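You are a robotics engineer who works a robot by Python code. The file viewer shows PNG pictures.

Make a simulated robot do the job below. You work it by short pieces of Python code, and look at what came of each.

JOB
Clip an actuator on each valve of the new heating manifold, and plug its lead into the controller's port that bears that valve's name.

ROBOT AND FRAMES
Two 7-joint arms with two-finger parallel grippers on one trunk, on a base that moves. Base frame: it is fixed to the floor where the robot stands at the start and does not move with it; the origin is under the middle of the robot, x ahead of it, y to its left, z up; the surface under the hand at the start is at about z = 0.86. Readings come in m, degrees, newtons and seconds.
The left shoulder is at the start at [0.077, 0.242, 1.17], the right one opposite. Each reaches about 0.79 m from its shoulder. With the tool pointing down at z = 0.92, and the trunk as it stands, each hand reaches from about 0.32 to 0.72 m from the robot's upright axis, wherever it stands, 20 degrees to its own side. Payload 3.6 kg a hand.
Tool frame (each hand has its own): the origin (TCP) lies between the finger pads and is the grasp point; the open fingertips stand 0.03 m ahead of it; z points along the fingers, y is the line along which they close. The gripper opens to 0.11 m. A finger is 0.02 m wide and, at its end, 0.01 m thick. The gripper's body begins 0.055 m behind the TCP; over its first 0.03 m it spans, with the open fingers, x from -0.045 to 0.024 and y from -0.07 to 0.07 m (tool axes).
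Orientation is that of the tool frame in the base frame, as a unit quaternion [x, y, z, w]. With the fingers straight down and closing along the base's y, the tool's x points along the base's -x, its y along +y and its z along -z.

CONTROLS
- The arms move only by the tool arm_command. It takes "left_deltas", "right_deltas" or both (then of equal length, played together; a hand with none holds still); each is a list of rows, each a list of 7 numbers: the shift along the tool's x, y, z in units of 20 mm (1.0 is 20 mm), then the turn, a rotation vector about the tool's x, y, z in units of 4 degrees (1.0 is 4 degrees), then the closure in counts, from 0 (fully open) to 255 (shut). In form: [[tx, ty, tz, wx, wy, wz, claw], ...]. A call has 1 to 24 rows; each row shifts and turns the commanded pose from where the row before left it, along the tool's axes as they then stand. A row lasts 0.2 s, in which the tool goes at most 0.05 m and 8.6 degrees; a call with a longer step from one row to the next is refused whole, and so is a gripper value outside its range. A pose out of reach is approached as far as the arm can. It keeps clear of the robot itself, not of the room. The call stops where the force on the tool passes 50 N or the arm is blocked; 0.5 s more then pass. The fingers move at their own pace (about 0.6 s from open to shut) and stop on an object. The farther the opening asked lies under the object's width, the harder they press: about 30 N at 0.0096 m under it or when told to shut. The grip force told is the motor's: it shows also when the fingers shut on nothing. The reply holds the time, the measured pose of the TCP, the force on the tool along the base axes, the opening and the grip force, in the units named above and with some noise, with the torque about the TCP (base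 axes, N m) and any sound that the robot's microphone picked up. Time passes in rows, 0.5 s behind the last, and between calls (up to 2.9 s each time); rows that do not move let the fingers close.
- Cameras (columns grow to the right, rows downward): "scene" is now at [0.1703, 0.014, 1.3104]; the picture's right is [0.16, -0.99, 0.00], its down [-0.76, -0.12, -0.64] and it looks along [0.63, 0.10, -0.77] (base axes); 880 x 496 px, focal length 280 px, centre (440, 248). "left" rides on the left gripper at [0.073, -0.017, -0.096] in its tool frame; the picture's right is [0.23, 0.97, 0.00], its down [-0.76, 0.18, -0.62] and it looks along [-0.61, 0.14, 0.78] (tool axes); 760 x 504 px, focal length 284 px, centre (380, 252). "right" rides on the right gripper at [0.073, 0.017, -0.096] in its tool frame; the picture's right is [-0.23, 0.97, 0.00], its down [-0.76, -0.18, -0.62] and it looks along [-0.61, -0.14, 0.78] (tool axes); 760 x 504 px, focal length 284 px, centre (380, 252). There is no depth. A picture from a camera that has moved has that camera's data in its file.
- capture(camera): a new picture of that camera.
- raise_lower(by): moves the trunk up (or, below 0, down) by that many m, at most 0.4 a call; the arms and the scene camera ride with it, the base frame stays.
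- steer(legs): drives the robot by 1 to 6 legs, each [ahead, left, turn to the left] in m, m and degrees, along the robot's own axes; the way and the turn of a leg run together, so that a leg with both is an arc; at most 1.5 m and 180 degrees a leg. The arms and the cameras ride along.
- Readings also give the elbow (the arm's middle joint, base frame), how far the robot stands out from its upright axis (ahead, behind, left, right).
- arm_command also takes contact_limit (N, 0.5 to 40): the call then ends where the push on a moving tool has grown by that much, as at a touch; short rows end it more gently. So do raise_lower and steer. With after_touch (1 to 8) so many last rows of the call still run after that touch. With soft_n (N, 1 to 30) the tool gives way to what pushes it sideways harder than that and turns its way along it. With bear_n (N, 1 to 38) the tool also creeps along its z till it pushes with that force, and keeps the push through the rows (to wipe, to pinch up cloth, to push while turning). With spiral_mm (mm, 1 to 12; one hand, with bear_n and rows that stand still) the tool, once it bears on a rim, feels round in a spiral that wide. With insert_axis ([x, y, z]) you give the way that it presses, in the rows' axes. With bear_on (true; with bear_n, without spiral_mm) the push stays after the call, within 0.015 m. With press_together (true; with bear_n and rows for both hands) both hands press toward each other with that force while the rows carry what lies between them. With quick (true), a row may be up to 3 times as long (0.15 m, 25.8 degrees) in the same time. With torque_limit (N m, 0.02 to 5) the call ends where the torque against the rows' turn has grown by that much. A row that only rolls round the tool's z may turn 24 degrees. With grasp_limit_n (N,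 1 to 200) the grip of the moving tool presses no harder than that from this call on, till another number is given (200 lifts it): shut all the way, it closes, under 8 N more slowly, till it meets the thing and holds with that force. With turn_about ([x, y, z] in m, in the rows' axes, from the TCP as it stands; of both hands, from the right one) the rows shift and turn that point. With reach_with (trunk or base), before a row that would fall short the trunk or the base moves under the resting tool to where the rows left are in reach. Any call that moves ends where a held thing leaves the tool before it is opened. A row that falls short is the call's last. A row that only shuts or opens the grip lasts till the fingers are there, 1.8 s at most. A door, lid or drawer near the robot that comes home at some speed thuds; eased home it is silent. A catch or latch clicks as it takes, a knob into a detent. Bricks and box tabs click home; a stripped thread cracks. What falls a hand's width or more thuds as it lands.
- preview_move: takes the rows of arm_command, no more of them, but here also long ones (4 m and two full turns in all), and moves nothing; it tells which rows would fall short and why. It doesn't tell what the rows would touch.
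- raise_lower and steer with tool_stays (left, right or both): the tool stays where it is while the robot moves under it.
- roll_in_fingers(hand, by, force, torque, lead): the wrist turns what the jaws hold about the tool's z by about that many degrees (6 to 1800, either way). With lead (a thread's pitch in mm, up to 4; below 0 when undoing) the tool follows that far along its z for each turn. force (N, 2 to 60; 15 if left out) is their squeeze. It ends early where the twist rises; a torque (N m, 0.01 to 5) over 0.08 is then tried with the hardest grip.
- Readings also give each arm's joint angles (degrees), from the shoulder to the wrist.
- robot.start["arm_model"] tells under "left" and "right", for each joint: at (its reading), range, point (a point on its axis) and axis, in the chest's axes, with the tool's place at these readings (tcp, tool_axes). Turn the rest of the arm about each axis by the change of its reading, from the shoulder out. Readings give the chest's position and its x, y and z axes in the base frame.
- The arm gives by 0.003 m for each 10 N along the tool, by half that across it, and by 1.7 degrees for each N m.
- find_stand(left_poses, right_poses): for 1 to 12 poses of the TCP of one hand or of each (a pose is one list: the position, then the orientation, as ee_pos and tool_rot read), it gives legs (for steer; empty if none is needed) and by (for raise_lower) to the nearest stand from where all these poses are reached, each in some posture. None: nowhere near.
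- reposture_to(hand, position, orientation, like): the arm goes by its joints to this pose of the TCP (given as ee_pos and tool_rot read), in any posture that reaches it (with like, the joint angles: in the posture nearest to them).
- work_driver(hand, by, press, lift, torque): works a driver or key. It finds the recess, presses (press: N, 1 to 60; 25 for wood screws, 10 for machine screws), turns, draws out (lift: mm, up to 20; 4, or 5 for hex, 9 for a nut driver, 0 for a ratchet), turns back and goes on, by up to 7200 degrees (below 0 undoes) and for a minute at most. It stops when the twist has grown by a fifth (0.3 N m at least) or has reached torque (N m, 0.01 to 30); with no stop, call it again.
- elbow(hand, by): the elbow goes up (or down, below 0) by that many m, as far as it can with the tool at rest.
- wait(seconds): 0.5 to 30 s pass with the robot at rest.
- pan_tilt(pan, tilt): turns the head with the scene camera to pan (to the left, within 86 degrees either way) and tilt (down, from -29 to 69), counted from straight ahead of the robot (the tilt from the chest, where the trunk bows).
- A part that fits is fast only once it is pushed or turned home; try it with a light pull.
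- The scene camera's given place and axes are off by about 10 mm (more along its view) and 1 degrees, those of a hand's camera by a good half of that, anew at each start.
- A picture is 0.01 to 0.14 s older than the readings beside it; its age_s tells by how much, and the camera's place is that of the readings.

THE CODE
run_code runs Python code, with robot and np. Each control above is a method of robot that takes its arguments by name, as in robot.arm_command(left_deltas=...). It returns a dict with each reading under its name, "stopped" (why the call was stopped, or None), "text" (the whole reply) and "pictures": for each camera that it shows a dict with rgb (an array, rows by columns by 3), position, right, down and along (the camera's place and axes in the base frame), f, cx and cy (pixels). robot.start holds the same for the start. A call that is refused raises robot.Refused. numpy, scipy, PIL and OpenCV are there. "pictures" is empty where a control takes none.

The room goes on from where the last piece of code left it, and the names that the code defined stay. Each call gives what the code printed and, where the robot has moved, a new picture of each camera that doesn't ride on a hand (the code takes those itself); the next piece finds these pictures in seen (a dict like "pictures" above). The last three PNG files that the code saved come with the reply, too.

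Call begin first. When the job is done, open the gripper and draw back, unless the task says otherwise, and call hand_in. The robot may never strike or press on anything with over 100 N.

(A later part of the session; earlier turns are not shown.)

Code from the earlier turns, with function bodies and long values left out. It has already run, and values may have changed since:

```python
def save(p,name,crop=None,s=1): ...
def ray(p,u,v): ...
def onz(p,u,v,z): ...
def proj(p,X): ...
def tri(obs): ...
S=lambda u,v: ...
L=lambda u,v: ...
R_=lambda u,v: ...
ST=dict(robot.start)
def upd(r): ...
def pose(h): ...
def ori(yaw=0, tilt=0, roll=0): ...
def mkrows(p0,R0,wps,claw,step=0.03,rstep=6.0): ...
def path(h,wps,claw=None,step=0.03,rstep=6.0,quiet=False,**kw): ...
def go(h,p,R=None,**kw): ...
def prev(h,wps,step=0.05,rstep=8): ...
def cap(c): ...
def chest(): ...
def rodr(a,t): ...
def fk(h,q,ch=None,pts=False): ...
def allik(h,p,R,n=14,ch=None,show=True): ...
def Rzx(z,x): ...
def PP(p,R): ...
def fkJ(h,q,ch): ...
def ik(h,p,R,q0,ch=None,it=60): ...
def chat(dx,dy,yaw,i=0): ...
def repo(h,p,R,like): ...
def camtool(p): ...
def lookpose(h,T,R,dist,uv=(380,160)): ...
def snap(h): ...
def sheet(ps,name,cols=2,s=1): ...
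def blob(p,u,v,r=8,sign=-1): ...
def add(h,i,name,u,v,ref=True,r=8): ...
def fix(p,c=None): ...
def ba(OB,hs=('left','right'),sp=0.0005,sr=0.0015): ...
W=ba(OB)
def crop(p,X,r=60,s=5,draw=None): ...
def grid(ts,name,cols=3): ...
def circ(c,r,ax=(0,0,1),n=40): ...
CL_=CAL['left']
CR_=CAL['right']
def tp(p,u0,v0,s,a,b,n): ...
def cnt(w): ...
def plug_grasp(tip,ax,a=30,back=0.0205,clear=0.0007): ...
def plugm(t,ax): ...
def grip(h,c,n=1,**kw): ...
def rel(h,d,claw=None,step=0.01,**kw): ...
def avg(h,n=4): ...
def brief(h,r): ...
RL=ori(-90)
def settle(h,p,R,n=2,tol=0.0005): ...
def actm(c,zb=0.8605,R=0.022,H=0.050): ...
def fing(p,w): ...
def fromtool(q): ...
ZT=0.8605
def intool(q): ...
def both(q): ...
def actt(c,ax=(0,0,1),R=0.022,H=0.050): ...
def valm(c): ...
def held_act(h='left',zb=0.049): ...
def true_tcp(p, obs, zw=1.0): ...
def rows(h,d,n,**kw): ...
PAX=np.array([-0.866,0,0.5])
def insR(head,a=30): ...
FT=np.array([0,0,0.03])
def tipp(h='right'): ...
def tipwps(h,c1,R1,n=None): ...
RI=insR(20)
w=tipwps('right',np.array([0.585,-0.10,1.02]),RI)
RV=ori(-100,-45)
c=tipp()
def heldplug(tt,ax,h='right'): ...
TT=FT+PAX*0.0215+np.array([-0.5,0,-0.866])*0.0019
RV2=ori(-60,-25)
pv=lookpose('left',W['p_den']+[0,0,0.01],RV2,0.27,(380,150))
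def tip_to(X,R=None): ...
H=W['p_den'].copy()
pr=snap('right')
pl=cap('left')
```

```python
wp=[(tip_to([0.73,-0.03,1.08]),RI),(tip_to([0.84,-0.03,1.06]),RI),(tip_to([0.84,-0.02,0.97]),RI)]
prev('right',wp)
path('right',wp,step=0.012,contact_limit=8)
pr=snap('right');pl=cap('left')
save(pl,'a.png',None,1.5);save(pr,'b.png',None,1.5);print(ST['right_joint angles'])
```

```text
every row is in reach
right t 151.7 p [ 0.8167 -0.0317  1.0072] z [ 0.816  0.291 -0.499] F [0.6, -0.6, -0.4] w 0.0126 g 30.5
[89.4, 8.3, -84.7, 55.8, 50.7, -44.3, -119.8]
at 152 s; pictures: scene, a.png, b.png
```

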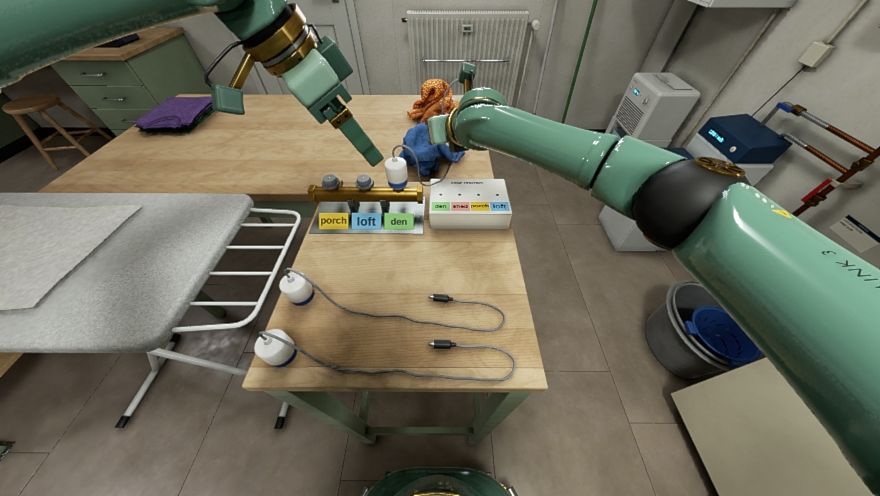

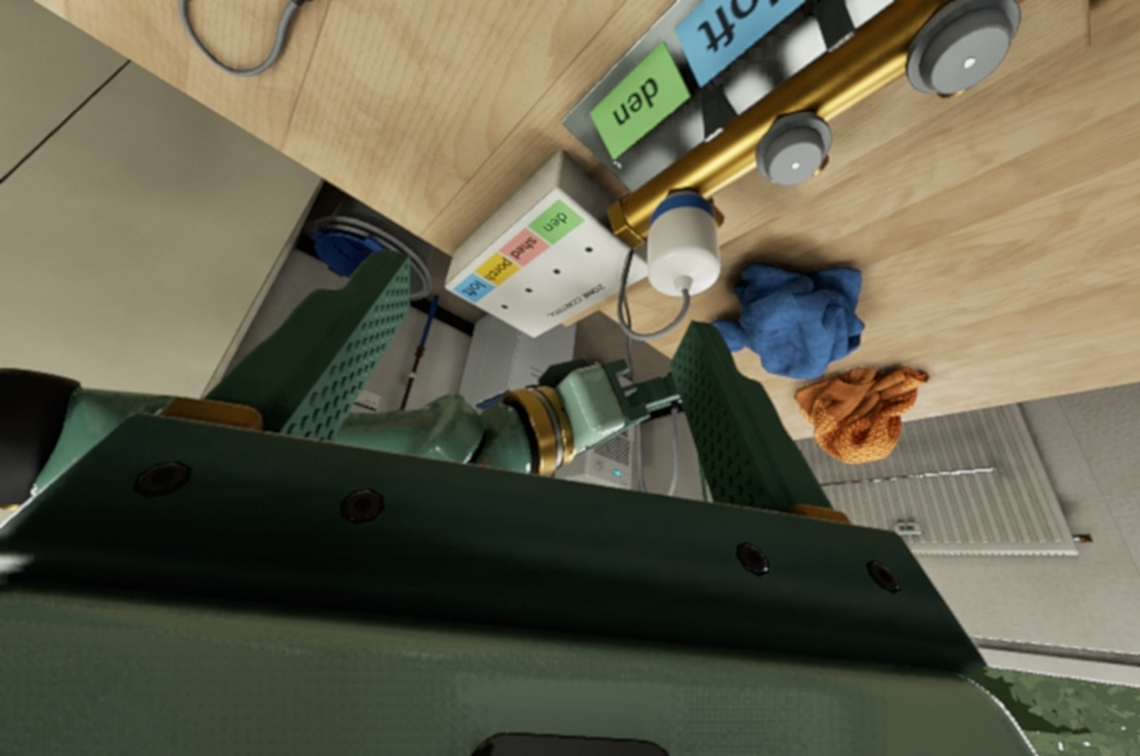

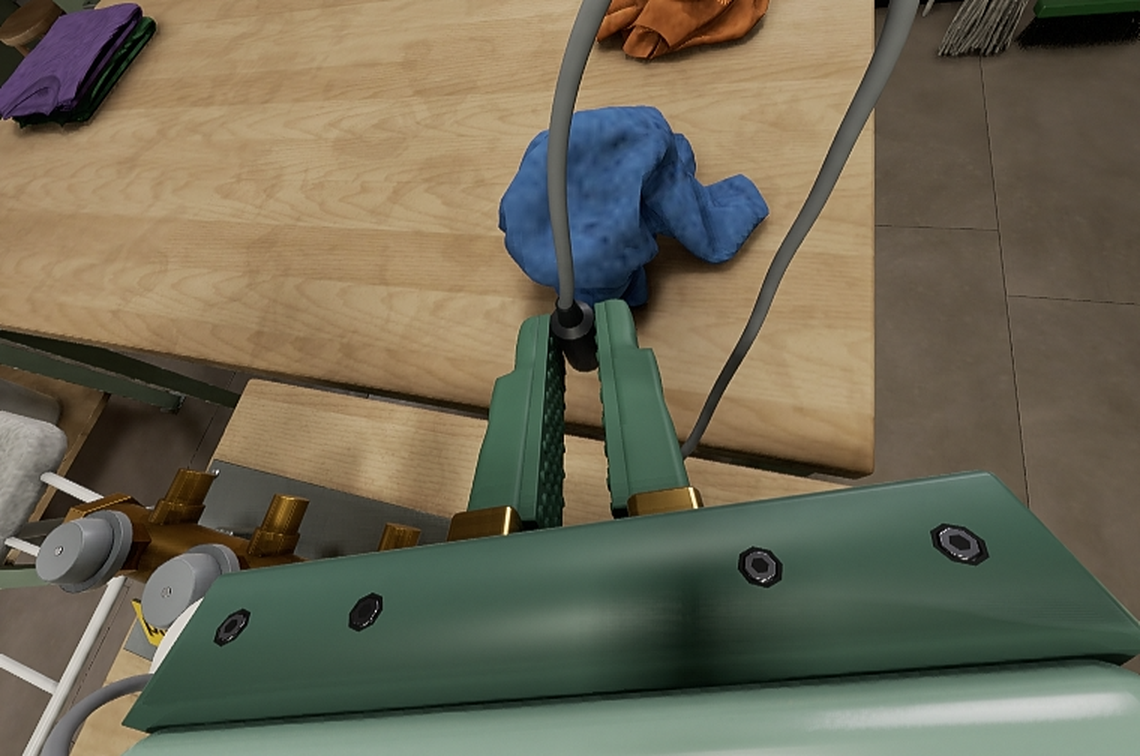

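```python
wp=[(tip_to([0.82,-0.02,0.945]),RI),(tip_to(H+[0.0,0,0.03]),RI),(tip_to(H+[0,0,0.02]),RI)]
path('right',wp,step=0.008,contact_limit=6)
pr=snap('right');pl=cap('left')
save(pl,'a.png',None,1.5);save(pr,'b.png',None,1.5);print(ST['right_joint angles'])
```

```text
right t 158.4 p [ 0.6935 -0.0294  0.9667] z [ 0.813  0.298 -0.501] F [-0.4, 0.2, 0.2] w 0.0126 g 30.3
[80.1, 21.9, -84.6, 94.3, 36.6, -67.0, -92.9]
at 159 s; pictures: scene, a.png, b.png
```

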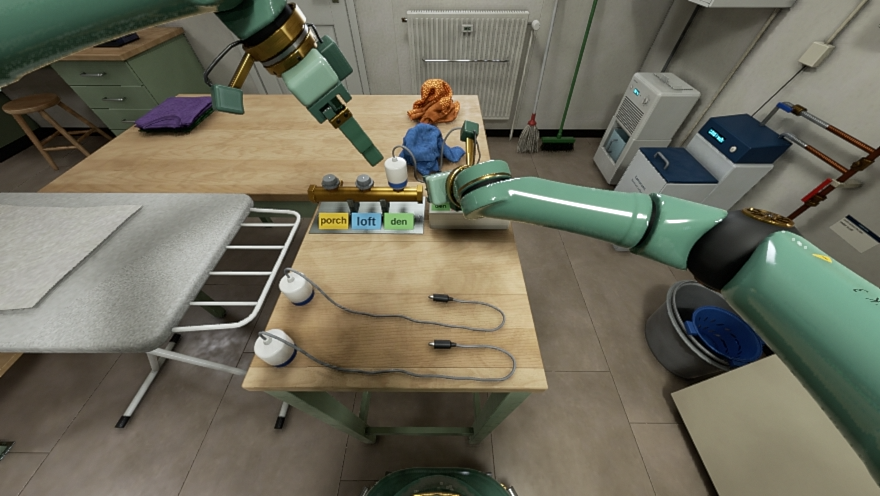

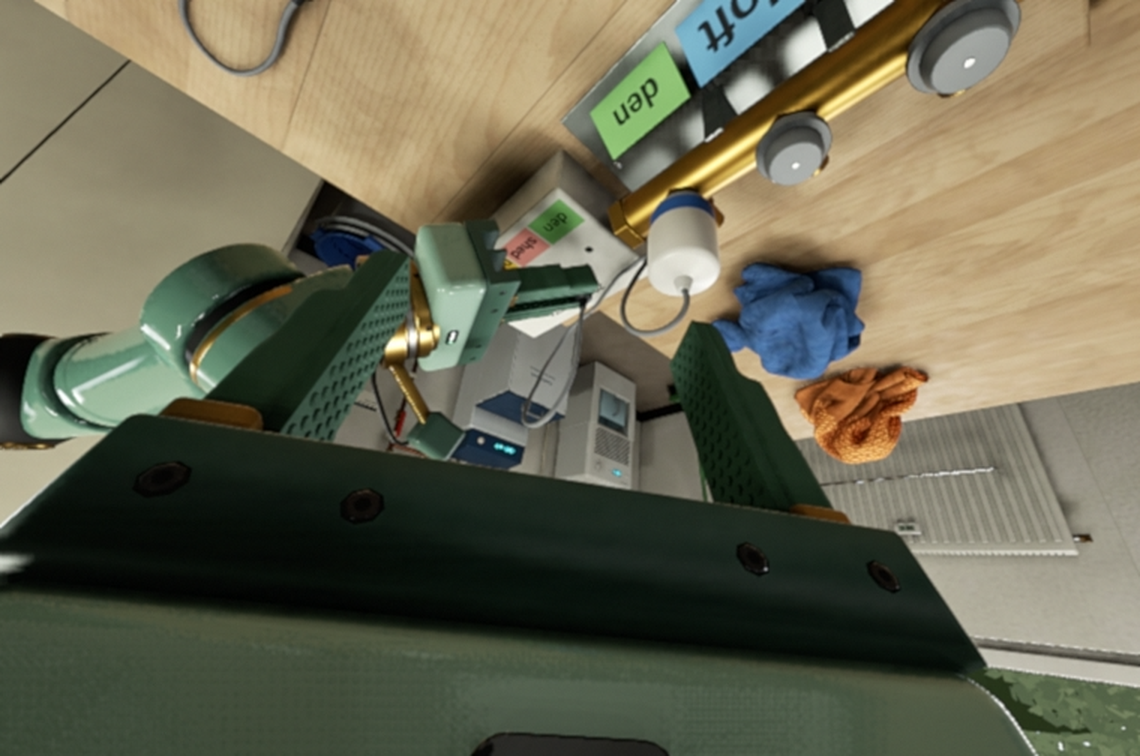

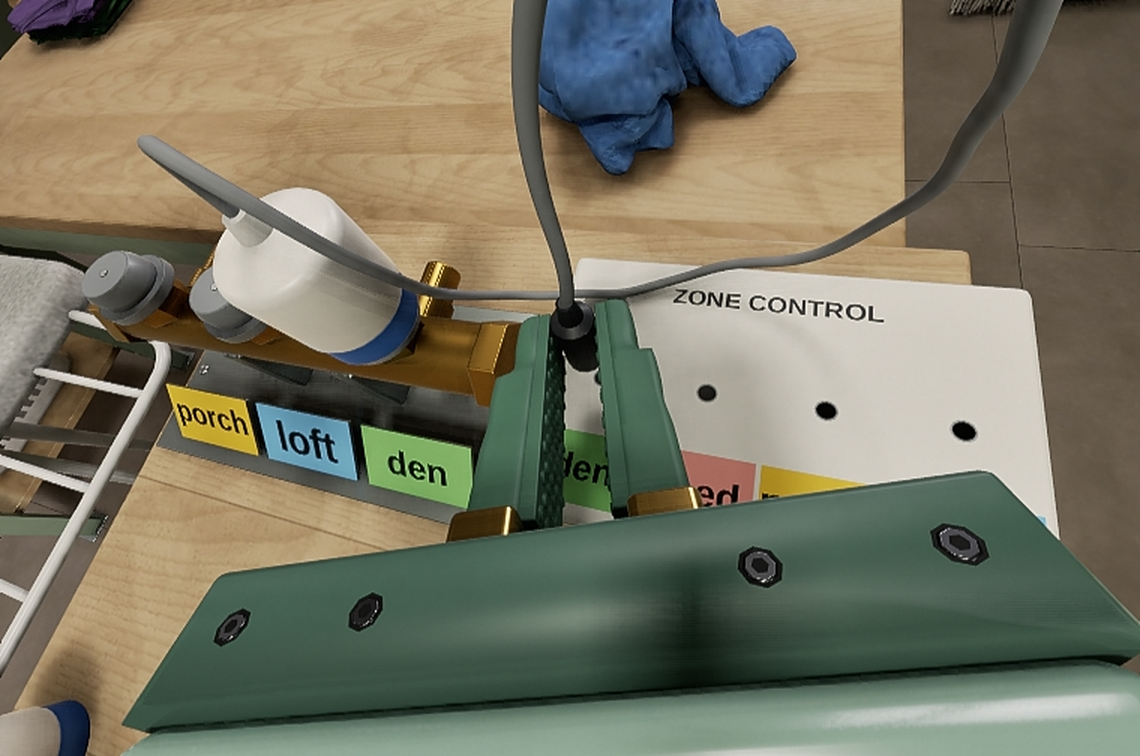

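```python
def locate(p,names,r=11):
    q=fix(both(p));obs=[]
    for n in names:
        u,v=proj(q,W[n]);obs.append((W[n],np.array(blob(p,u-0.5,v-0.5,r))))
    t,res=true_tcp(p,obs,zw=0.5);return t,res
def aim(H,names,h_above,R=None):
    p=snap('right');t,res=locate(p,names);tipw=t+p['tR'].apply(TT)
    print('tip-hole mm',(tipw-H)*1000,'reading',(p['tp']+p['tR'].apply(TT)-H)*1000,'axis',p['tR'].apply(PAX).round(3),'res',res.round(1))
    return p,H+[0,0,h_above]-tipw
p,d=aim(H,['p_shed','p_porch','p_loft'],0.005)
rows('right',d,4)
p,d=aim(H,['p_shed','p_porch','p_loft'],0.005)
pl=cap('left')
grid([crop(both(pl),H,40,9,[circ(H,0.003)]),crop(both(p),H,40,9,[circ(H,0.003)])],'a.png',2)
```

```text
tip-hole mm [-1.2827  1.7573 19.2541] reading [-0.7884  2.7801 19.472 ] axis [-0.001 -0.001 -1.   ] res [ 0.   0.1 -0.   0.1 -0.  -0.2  0.  -0.2 -0.1]
right t 160.5 p [ 0.6959 -0.0309  0.9515] z [ 0.813  0.298 -0.501] F [-0.9, 0.1, 0.9] w 0.0126 g 29.8
tip-hole mm [ 0.8627 -0.4372  4.7293] reading [1.7116 0.8801 4.572 ] axis [-0.001 -0.001 -1.   ] res [ 0.   0.2  0.1  0.1 -0.  -0.2 -0.1 -0.6 -0.2]
at 161 s; pictures: scene, a.png
```

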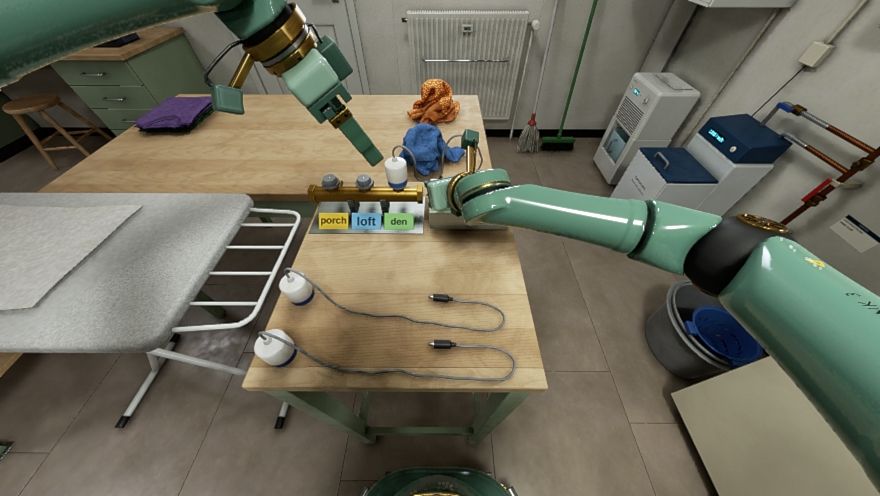

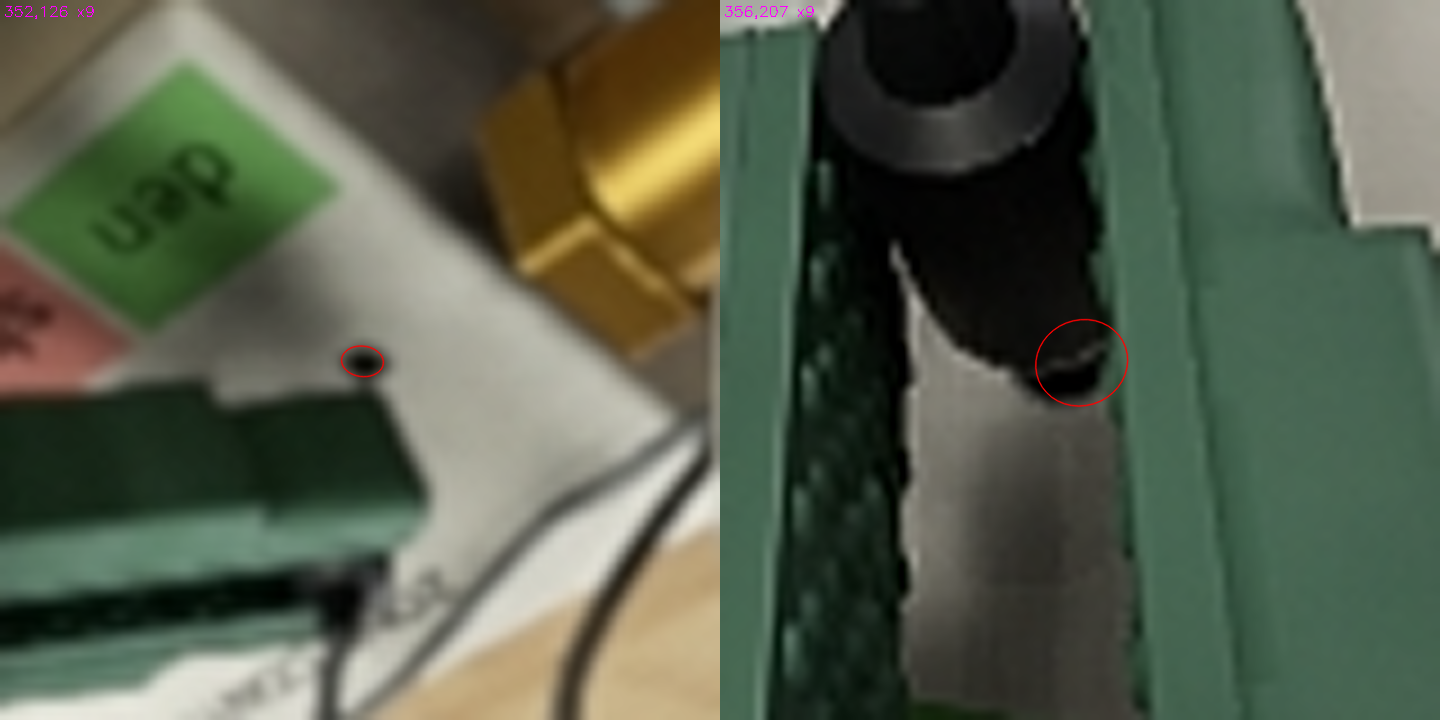

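```python
rows('right',[d[0],d[1],0],1)
p,d=aim(H,['p_shed','p_porch','p_loft'],0.005)
rows('right',[0,0,-0.015],22,contact_limit=4)
p,d=aim(H,['p_shed','p_porch','p_loft'],0.005)
print(ST['right_wrist_force'],ST['right_torque'])
pl=cap('left')
grid([crop(both(pl),H,40,9),crop(intool(p),FT,40,9,plugm(TT,PAX))],'a.png',2)
```

```text
right t 161.7 p [ 0.6938 -0.0299  0.9522] z [ 0.813  0.298 -0.501] F [-0.3, -0.4, -0.2] w 0.0126 g 30.2
tip-hole mm [-0.3462  0.751   4.5723] reading [-0.7884  1.9801  5.472 ] axis [-0.001 -0.001 -1.   ] res [-0.1  0.2  0.1  0.1 -0.  -0.3  0.3 -0.  -0. ]
right t 165.2 p [ 0.6937 -0.0319  0.9458] z [ 0.817  0.298 -0.495] F [0.6, 0.7, 0.4] w 0.0126 g 30.1
    stopped in row 13 (right hand): the force on the tool changed by as much as was asked; the commanded pose now lies on the row's line, as far along as the tool got
tip-hole mm [ 0.4151  0.1538 -0.9658] reading [-0.3231  0.0251 -0.9524] axis [ 0.006  0.001 -1.   ] res [ 0.   0.2  0.   0.2 -0.  -0.3  0.2 -0.  -0.3]
[2.7, 0.2, -0.7] [-0.01, -0.06, -0.02]
at 166 s; pictures: scene, a.png
```

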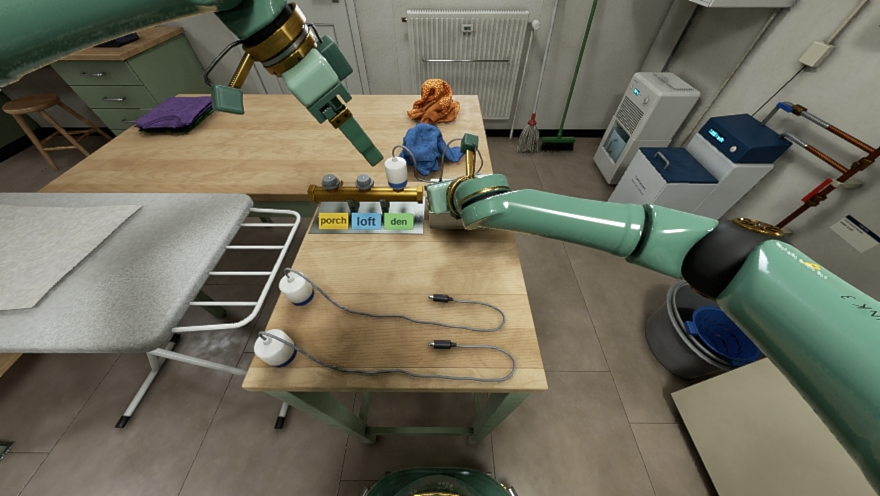

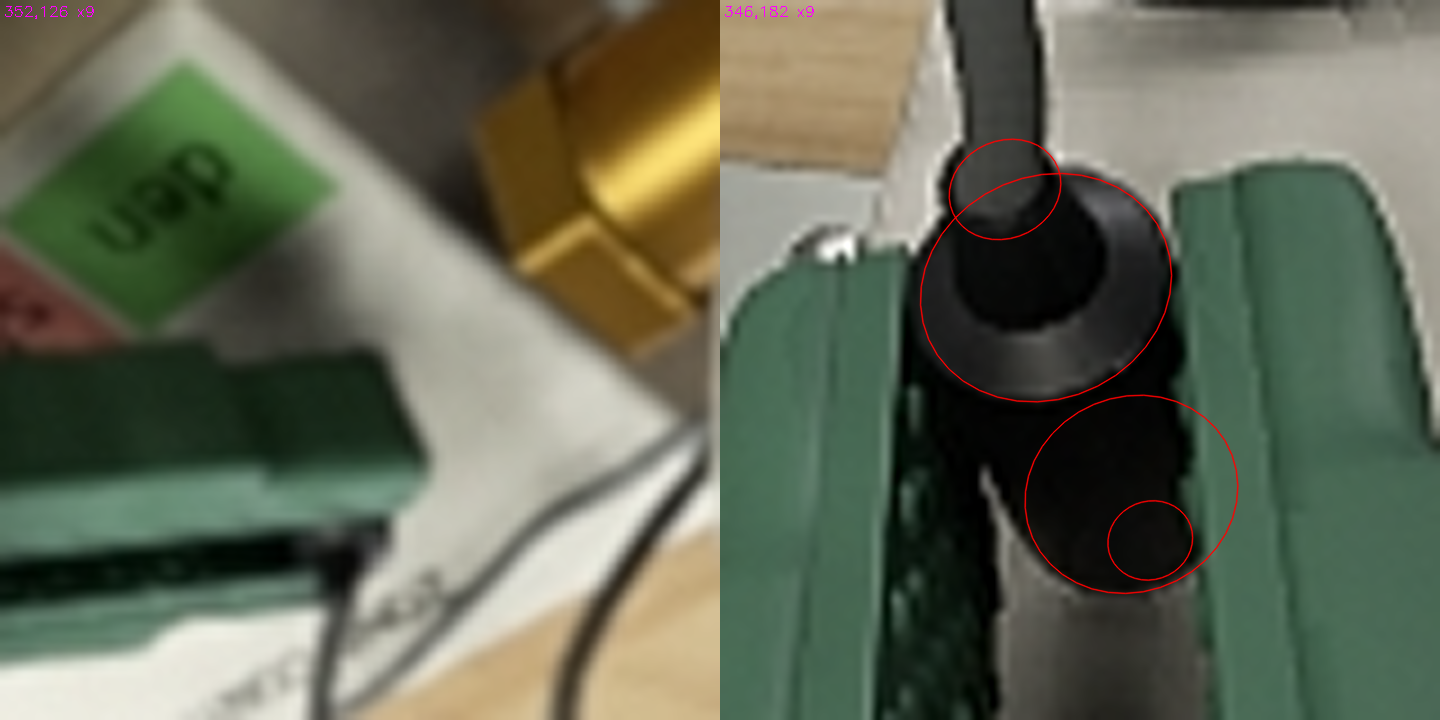

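```python
rows('right',[0.0006,0,0],1)
upd(robot.wait(seconds=0.8));print(ST['right_wrist_force'])
rows('right',[0,0,-0.009],15,contact_limit=6)
p,d=aim(H,['p_shed','p_porch','p_loft'],0.005)
print(ST['right_wrist_force'],ST['right_torque'])
grid([crop(intool(p),FT,40,9,plugm(TT,PAX))],'a.png',1)
```

```text
right t 166.1 p [ 0.6936 -0.0319  0.946 ] z [ 0.817  0.298 -0.495] F [3.0, -0.6, -0.6] w 0.0126 g 30.2
[2.0, 0.5, -0.2]
right t 169.7 p [ 0.6935 -0.0306  0.9433] z [ 0.819  0.295 -0.492] F [0.8, -0.6, 1.5] w 0.0126 g 29.8
    stopped in row 11 (right hand): the force on the tool changed by as much as was asked; the commanded pose now lies on the row's line, as far along as the tool got
tip-hole mm [ 0.3519  0.084  -3.1368] reading [-0.3314  1.3865 -3.6062] axis [ 0.003  0.003 -1.   ] res [ 0.  -0.1 -0.   0.1 -0.  -0.   0.3 -0.1 -0. ]
[2.6, -0.4, 2.1] [0.05, -0.11, -0.05]
at 170 s; pictures: scene, a.png
```

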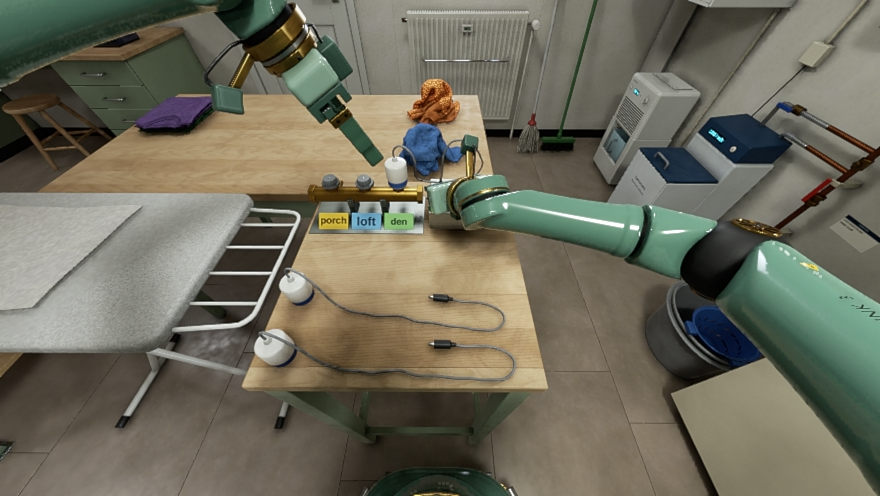

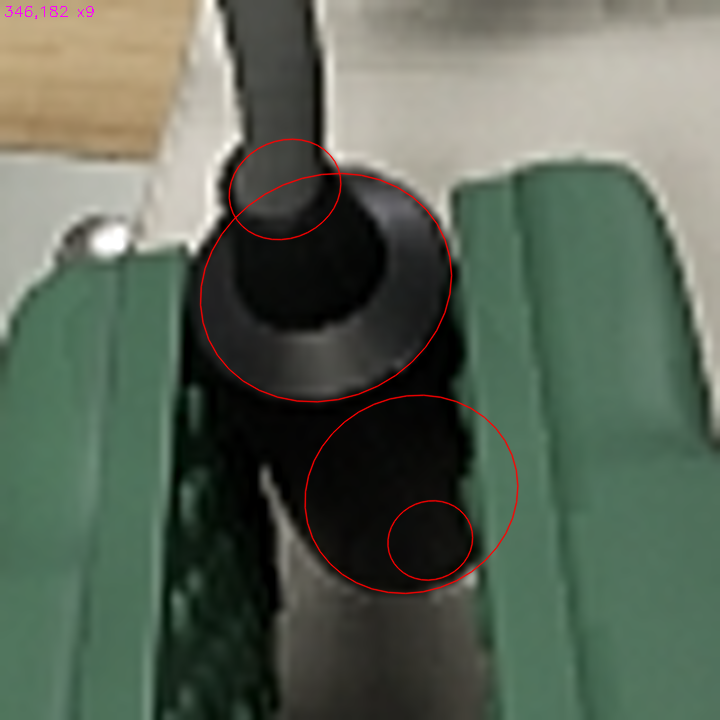

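```python
rows('right',[0.0007,0,0],1)
rows('right',[0,0,-0.011],18,contact_limit=13)
p,d=aim(H,['p_shed','p_porch','p_loft'],0.005)
print(ST['right_wrist_force'],ST['right_torque'])
grid([crop(intool(p),FT,40,9,plugm(TT,PAX))],'a.png',1)
```

```text
right t 170.6 p [ 0.6938 -0.0306  0.9435] z [ 0.816  0.296 -0.497] F [-0.1, -0.5, -0.2] w 0.0126 g 30.4
right t 174.5 p [ 0.6948 -0.0314  0.9385] z [ 0.82   0.299 -0.489] F [-1.2, -1.9, 10.0] w 0.0126 g 30.5
    heard: snap
tip-hole mm [ 0.6026  0.0624 -9.0207] reading [ 1.0884  0.6404 -8.2919] axis [ 0.012  0.005 -1.   ] res [ 0.  -0.3  0.   0.1 -0.   0.1 -0.3  0.1 -0.2]
[0.6, -0.3, 8.6] [0.02, -0.19, -0.04]
at 175 s; pictures: scene, a.png
```

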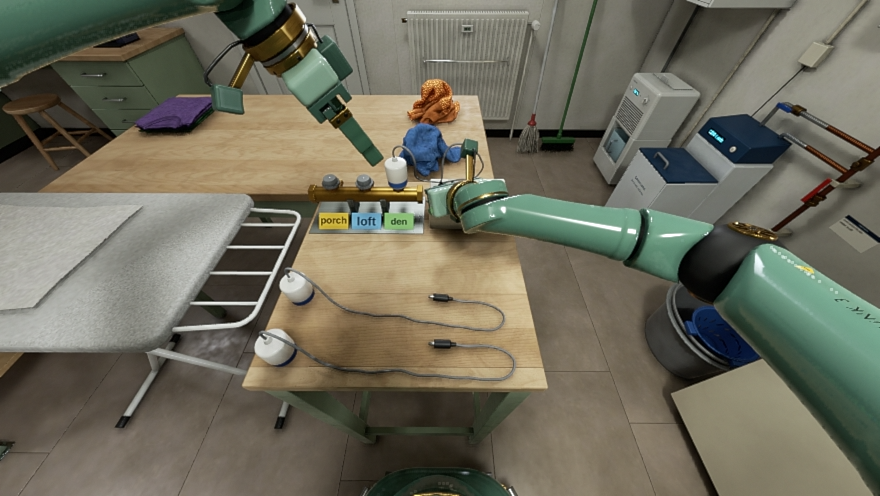

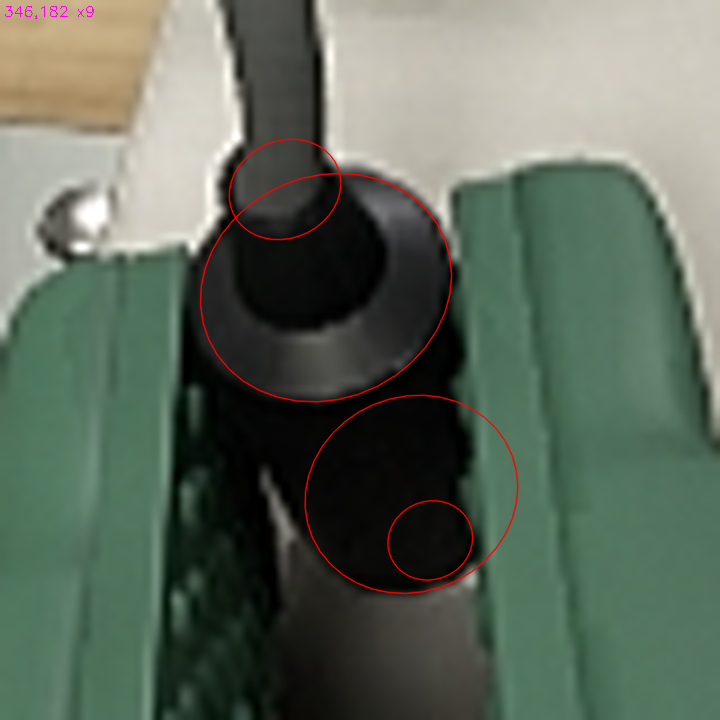

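```python
rows('right',[0,0,0.004],4)
for i in range(4):
    upd(robot.wait(seconds=0.8));print(pose('right')[0],ST['right_wrist_force'])
    if ST['right_wrist_force'][2]<-2.3:break
    rows('right',[0,0,0.001],2)
p,d=aim(H,['p_shed','p_porch','p_loft'],0.005)
```

```text
right t 175.9 p [ 0.6951 -0.0313  0.9387] z [ 0.816  0.296 -0.497] F [-1.0, -0.9, 2.8] w 0.0126 g 29.5
[ 0.6951 -0.0313  0.9387] [-0.8, -0.2, 1.6]
right t 177.4 p [ 0.6951 -0.0312  0.9388] z [ 0.814  0.296 -0.499] F [0.3, -1.2, 0.3] w 0.0126 g 30.0
[ 0.6951 -0.0312  0.9388] [0.3, -2.5, -0.5]
right t 178.7 p [ 0.6952 -0.0312  0.9388] z [ 0.812  0.296 -0.503] F [2.4, -1.3, -3.9] w 0.0126 g 30.1
[ 0.6953 -0.0312  0.9389] [-0.1, -0.1, -4.5]
tip-hole mm [ 0.4702 -0.0418 -9.2856] reading [ 1.0564  0.5676 -8.2873] axis [-0.003 -0.001 -1.   ] res [ 0.   0.1  0.1  0.3 -0.1 -0.3  0.2 -0.3 -0.5]
at 180 s; pictures: scene
```

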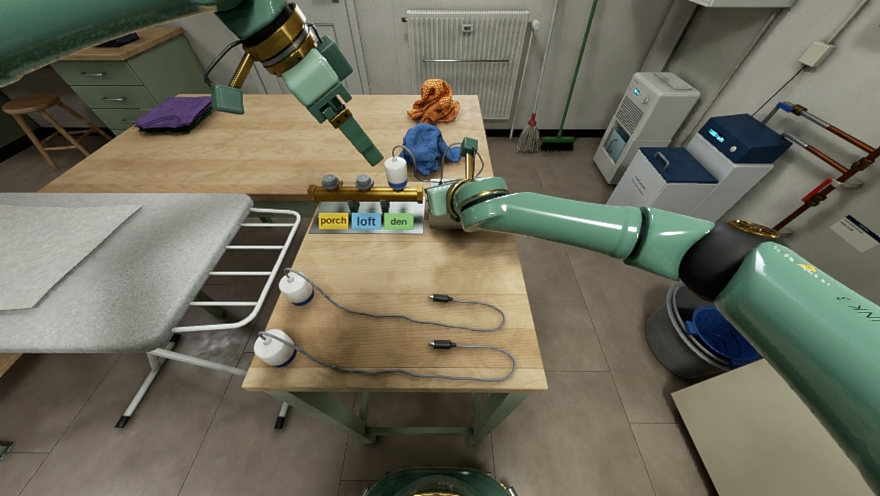

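```python
rows('right',[0,0,-0.0015],2)
grip('right',cnt(0.028),2)
rows('right',RI.apply([0,0,-0.03]),6,contact_limit=4)
rows('right',RI.apply([0,0,-0.05])+[0,0,0.0],5)
pr=snap('right');pl=cap('left')
save(pl,'a.png',None,1.5);save(pr,'b.png',None,1.5)
```

```text
right t 180.5 p [ 0.6953 -0.0312  0.9389] z [ 0.814  0.293 -0.502] F [-0.7, 0.1, -2.5] w 0.0126 g 30.0
right t 181.3 p [ 0.695  -0.0324  0.9379] z [ 0.813  0.296 -0.501] F [0.9, 0.2, 0.7] w 0.0279 g 0.0
right t 182.9 p [ 0.6693 -0.0395  0.9534] z [ 0.813  0.296 -0.501] F [0.2, -0.6, 0.2] w 0.0279 g 0.1
right t 184.4 p [ 0.6288 -0.0545  0.9784] z [ 0.813  0.296 -0.501] F [-1.1, -0.2, 0.1] w 0.0279 g 0.2
at 185 s; pictures: scene, a.png, b.png
```

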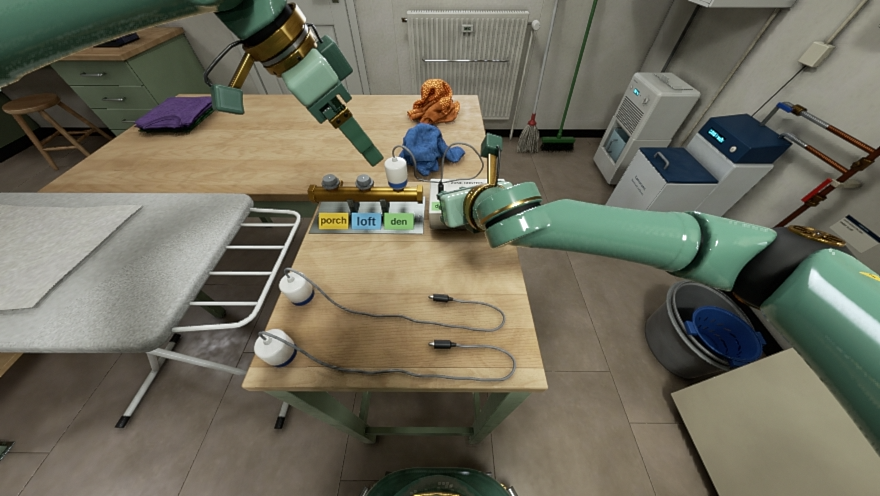

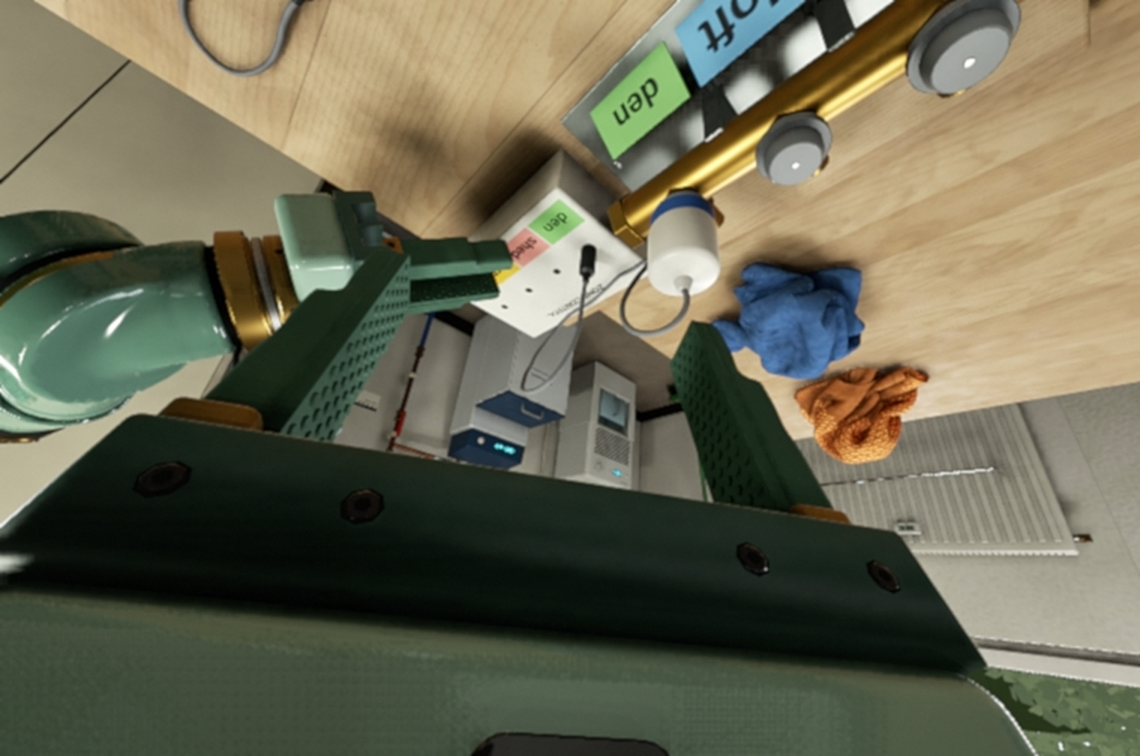

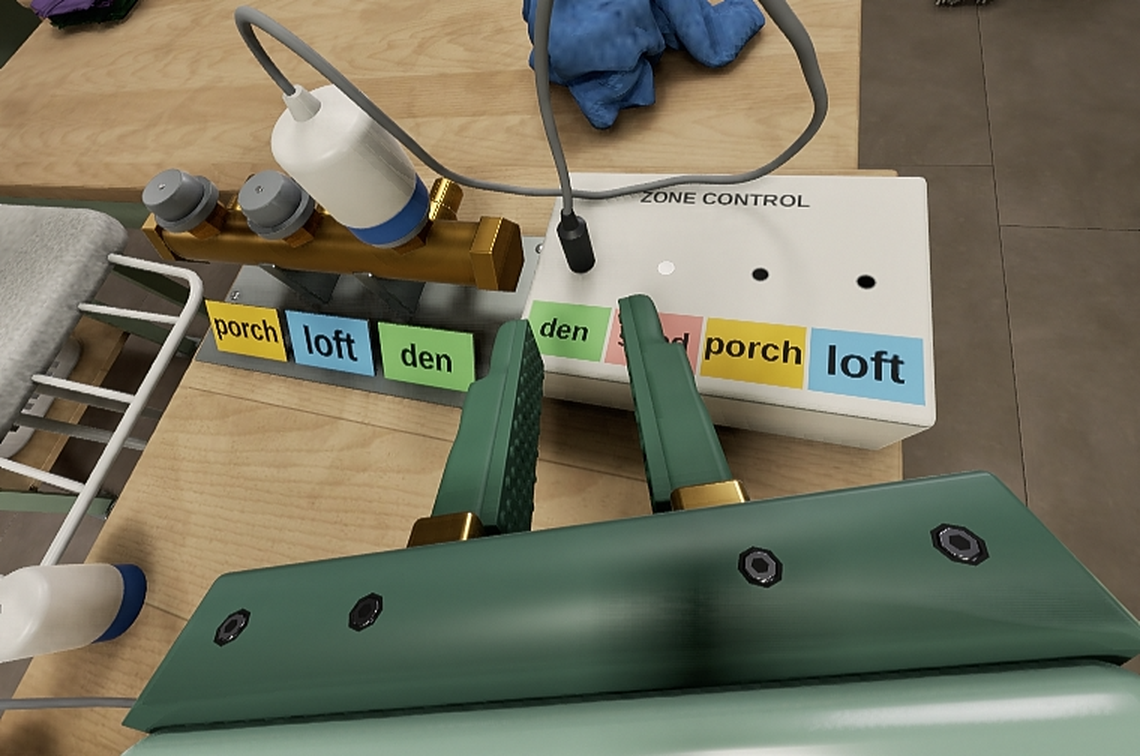

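```python
go('left',[0.50,0.20,1.07],RL,claw=cnt(0.062),step=0.02)
path('right',tipwps('right',np.array([0.60,-0.09,1.03]),RI),rstep=8)
path('right',tipwps('right',np.array([0.56,-0.08,1.01]),ori(90,-15)),rstep=8,claw=0)
R=ori(90,0);go('right',lookpose('right',[0.44,-0.04,0.867],R,0.21,(380,130)),R,step=0.02)
v1=snap('right');print(ST['right_joint angles'])
R=ori(60,5);go('right',lookpose('right',[0.47,-0.03,0.867],R,0.21,(380,130)),R,step=0.02)
v2=snap('right');print(ST['right_joint angles'])
l1=cap('left')
grid([crop(both(q),[0.475,-0.04,0.867],35,7) for q in(v1,v2)]+[crop(q,[0.475,-0.04,0.867],35,7) for q in(CR_[2],CR_[4],CR_[5],CL_[2])],'a.png')
sheet([v1,v2,l1],'b.png')
```

```text
left t 187.0 p [0.4987 0.1993 1.0709] z [ 0.001 -0.004 -1.   ] F [-0.5, -0.7, -0.1] w 0.0622 g 0.0
right t 188.9 p [ 0.577  -0.0993  1.0449] z [ 0.813  0.296 -0.501] F [-0.4, 0.0, -0.1] w 0.0279 g 0.1
right t 193.6 p [ 0.5601 -0.0874  1.0403] z [-0.004  0.259 -0.966] F [-0.1, 0.2, -0.4] w 0.1096 g 0.1
right t 195.7 p [ 0.442  -0.0229  0.9713] z [ 0.004  0.001 -1.   ] F [1.0, 0.2, -0.1] w 0.1096 g 0.0
[98.6, 14.5, -91.3, 111.2, 123.2, -107.9, 41.2]
right t 197.7 p [ 0.4863 -0.0053  0.9703] z [-0.044 -0.076 -0.996] F [0.0, 0.1, -0.1] w 0.1096 g 0.0
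[104.0, 7.9, -97.0, 95.2, 130.0, -106.2, 60.4]
at 198 s; pictures: scene, a.png, b.png
```

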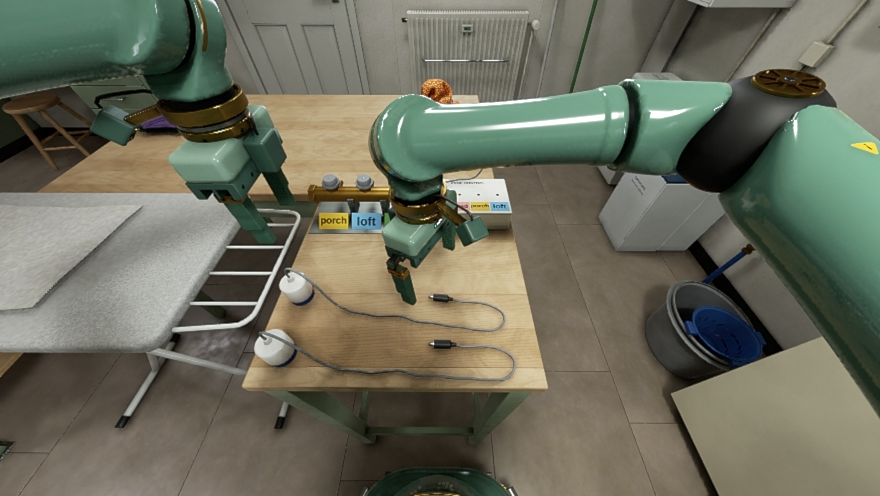

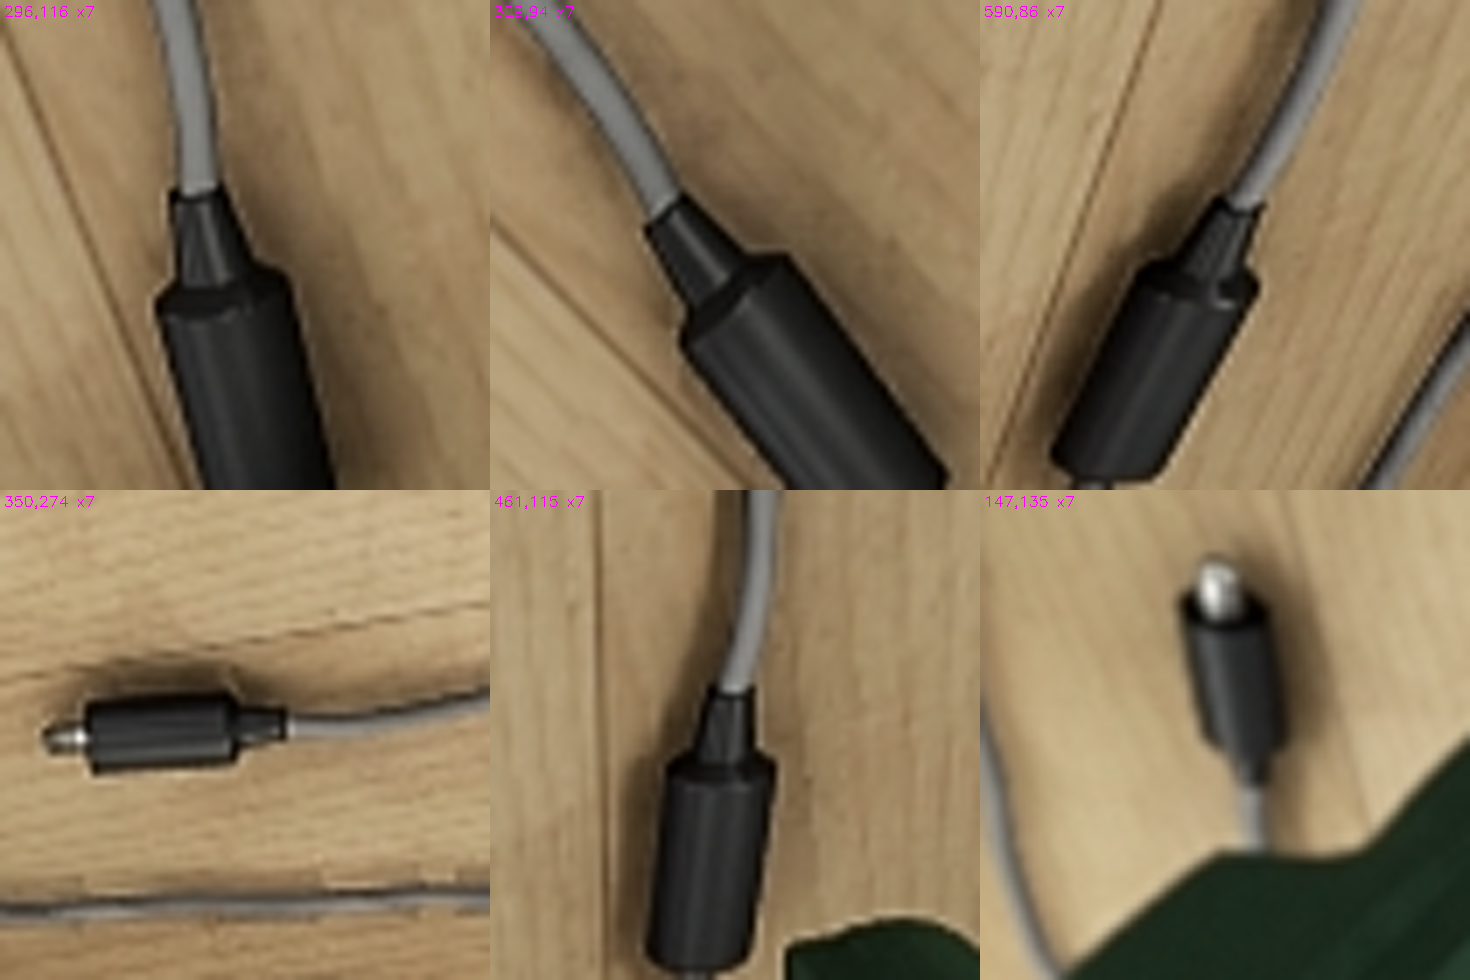

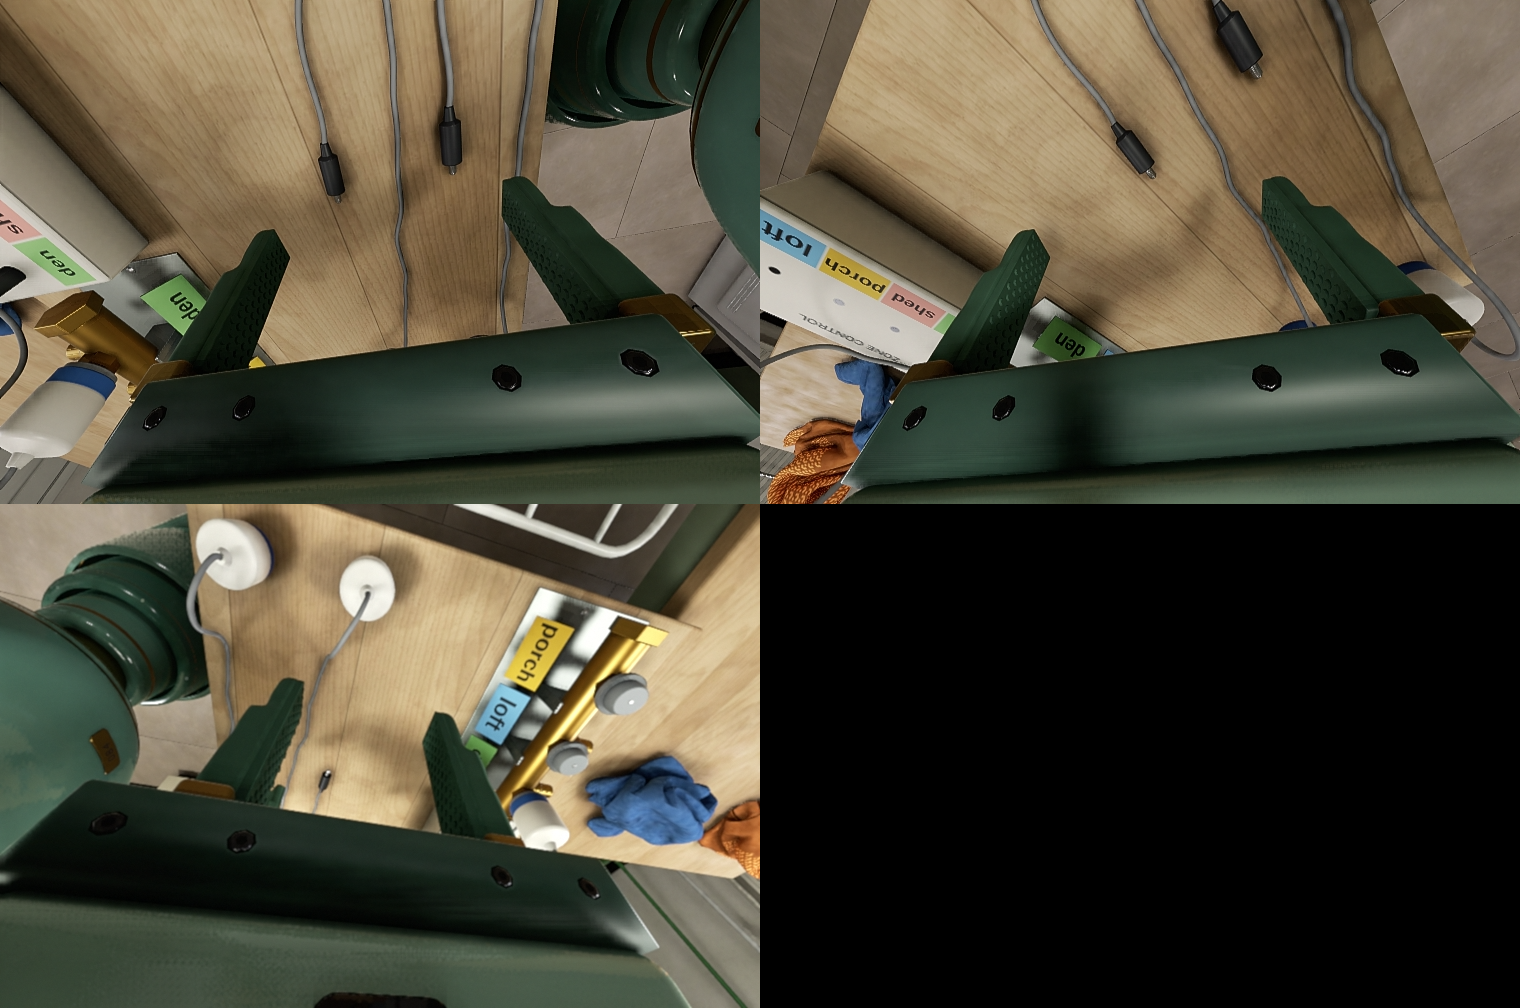

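```python
ZP=0.8675
tl=[onz(*tp(q,u0,v0,7,a,b,490),ZP) for q,u0,v0,a,b in[(both(v1),296,116,196,190),(both(v2),323,94,663,210),(CR_[2],590,86,1245,201),(CR_[4],350,274,288,723),(CR_[5],461,115,733,686)]]
tp2=[onz(fix(both(v1)),338,199.5,ZP),onz(fix(both(v2)),392,175,ZP),onz(*tp(CR_[4],350,274,7,51,741,490),ZP),onz(*tp(CL_[2],147,135,7,1216,575,490),ZP)]
print(np.array(tl),np.array(tp2))
T2=np.mean(tp2,0);AX2=T2-np.mean(tl,0);print(np.linalg.norm(AX2));AX2/=np.linalg.norm(AX2)
t3=np.array([onz(fix(both(v1)),452,171,ZP),onz(fix(both(v2)),497,74,ZP)]);l3=onz(fix(both(v1)),448,106,ZP);print(t3,l3)
T3=t3.mean(0);AX3=t3[0]-l3;print(np.linalg.norm(AX3));AX3/=np.linalg.norm(AX3)
print(T2,AX2,T3,AX3)
grid([crop(both(q),T-0.02*A,45,5,plugm(T,A)) for T,A in((T2,AX2),(T3,AX3)) for q in(v1,v2,CR_[5])],'a.png')
A2=onz(fix(both(l1)),367,91,0.920);A3=onz(fix(both(l1)),218,52,0.920);print(A2,A3)
def actm(c): return actt([c[0],c[1],ZT],(0,0,-1),R=0.0215)
grid([crop(both(q),[A[0],A[1],0.89],50,5,actm(A)) for A in(A2,A3) for q in(l1,CL_[5],CL_[3])],'b.png')
```

```text
[[ 0.4778 -0.0467  0.8675]
 [ 0.4807 -0.0497  0.8675]
 [ 0.4761 -0.0466  0.8675]
 [ 0.4772 -0.0483  0.8675]
 [ 0.4764 -0.0472  0.8675]] [[ 0.4823 -0.0045  0.8675]
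 [ 0.4824 -0.0049  0.8675]
 [ 0.4814 -0.0046  0.8675]
 [ 0.4812 -0.0062  0.8675]]
0.04282831774907117
[[ 0.3962 -0.0071  0.8675]
 [ 0.3961 -0.0074  0.8675]] [ 0.3952 -0.05    0.8675]
0.0428685620614189
[ 0.4818 -0.0051  0.8675] [0.0985 0.9951 0.    ] [ 0.3961 -0.0073  0.8675] [0.0225 0.9997 0.    ]
[0.4877 0.231  0.92  ] [0.3803 0.229  0.92  ]
at 198 s; pictures: a.png, b.png
```

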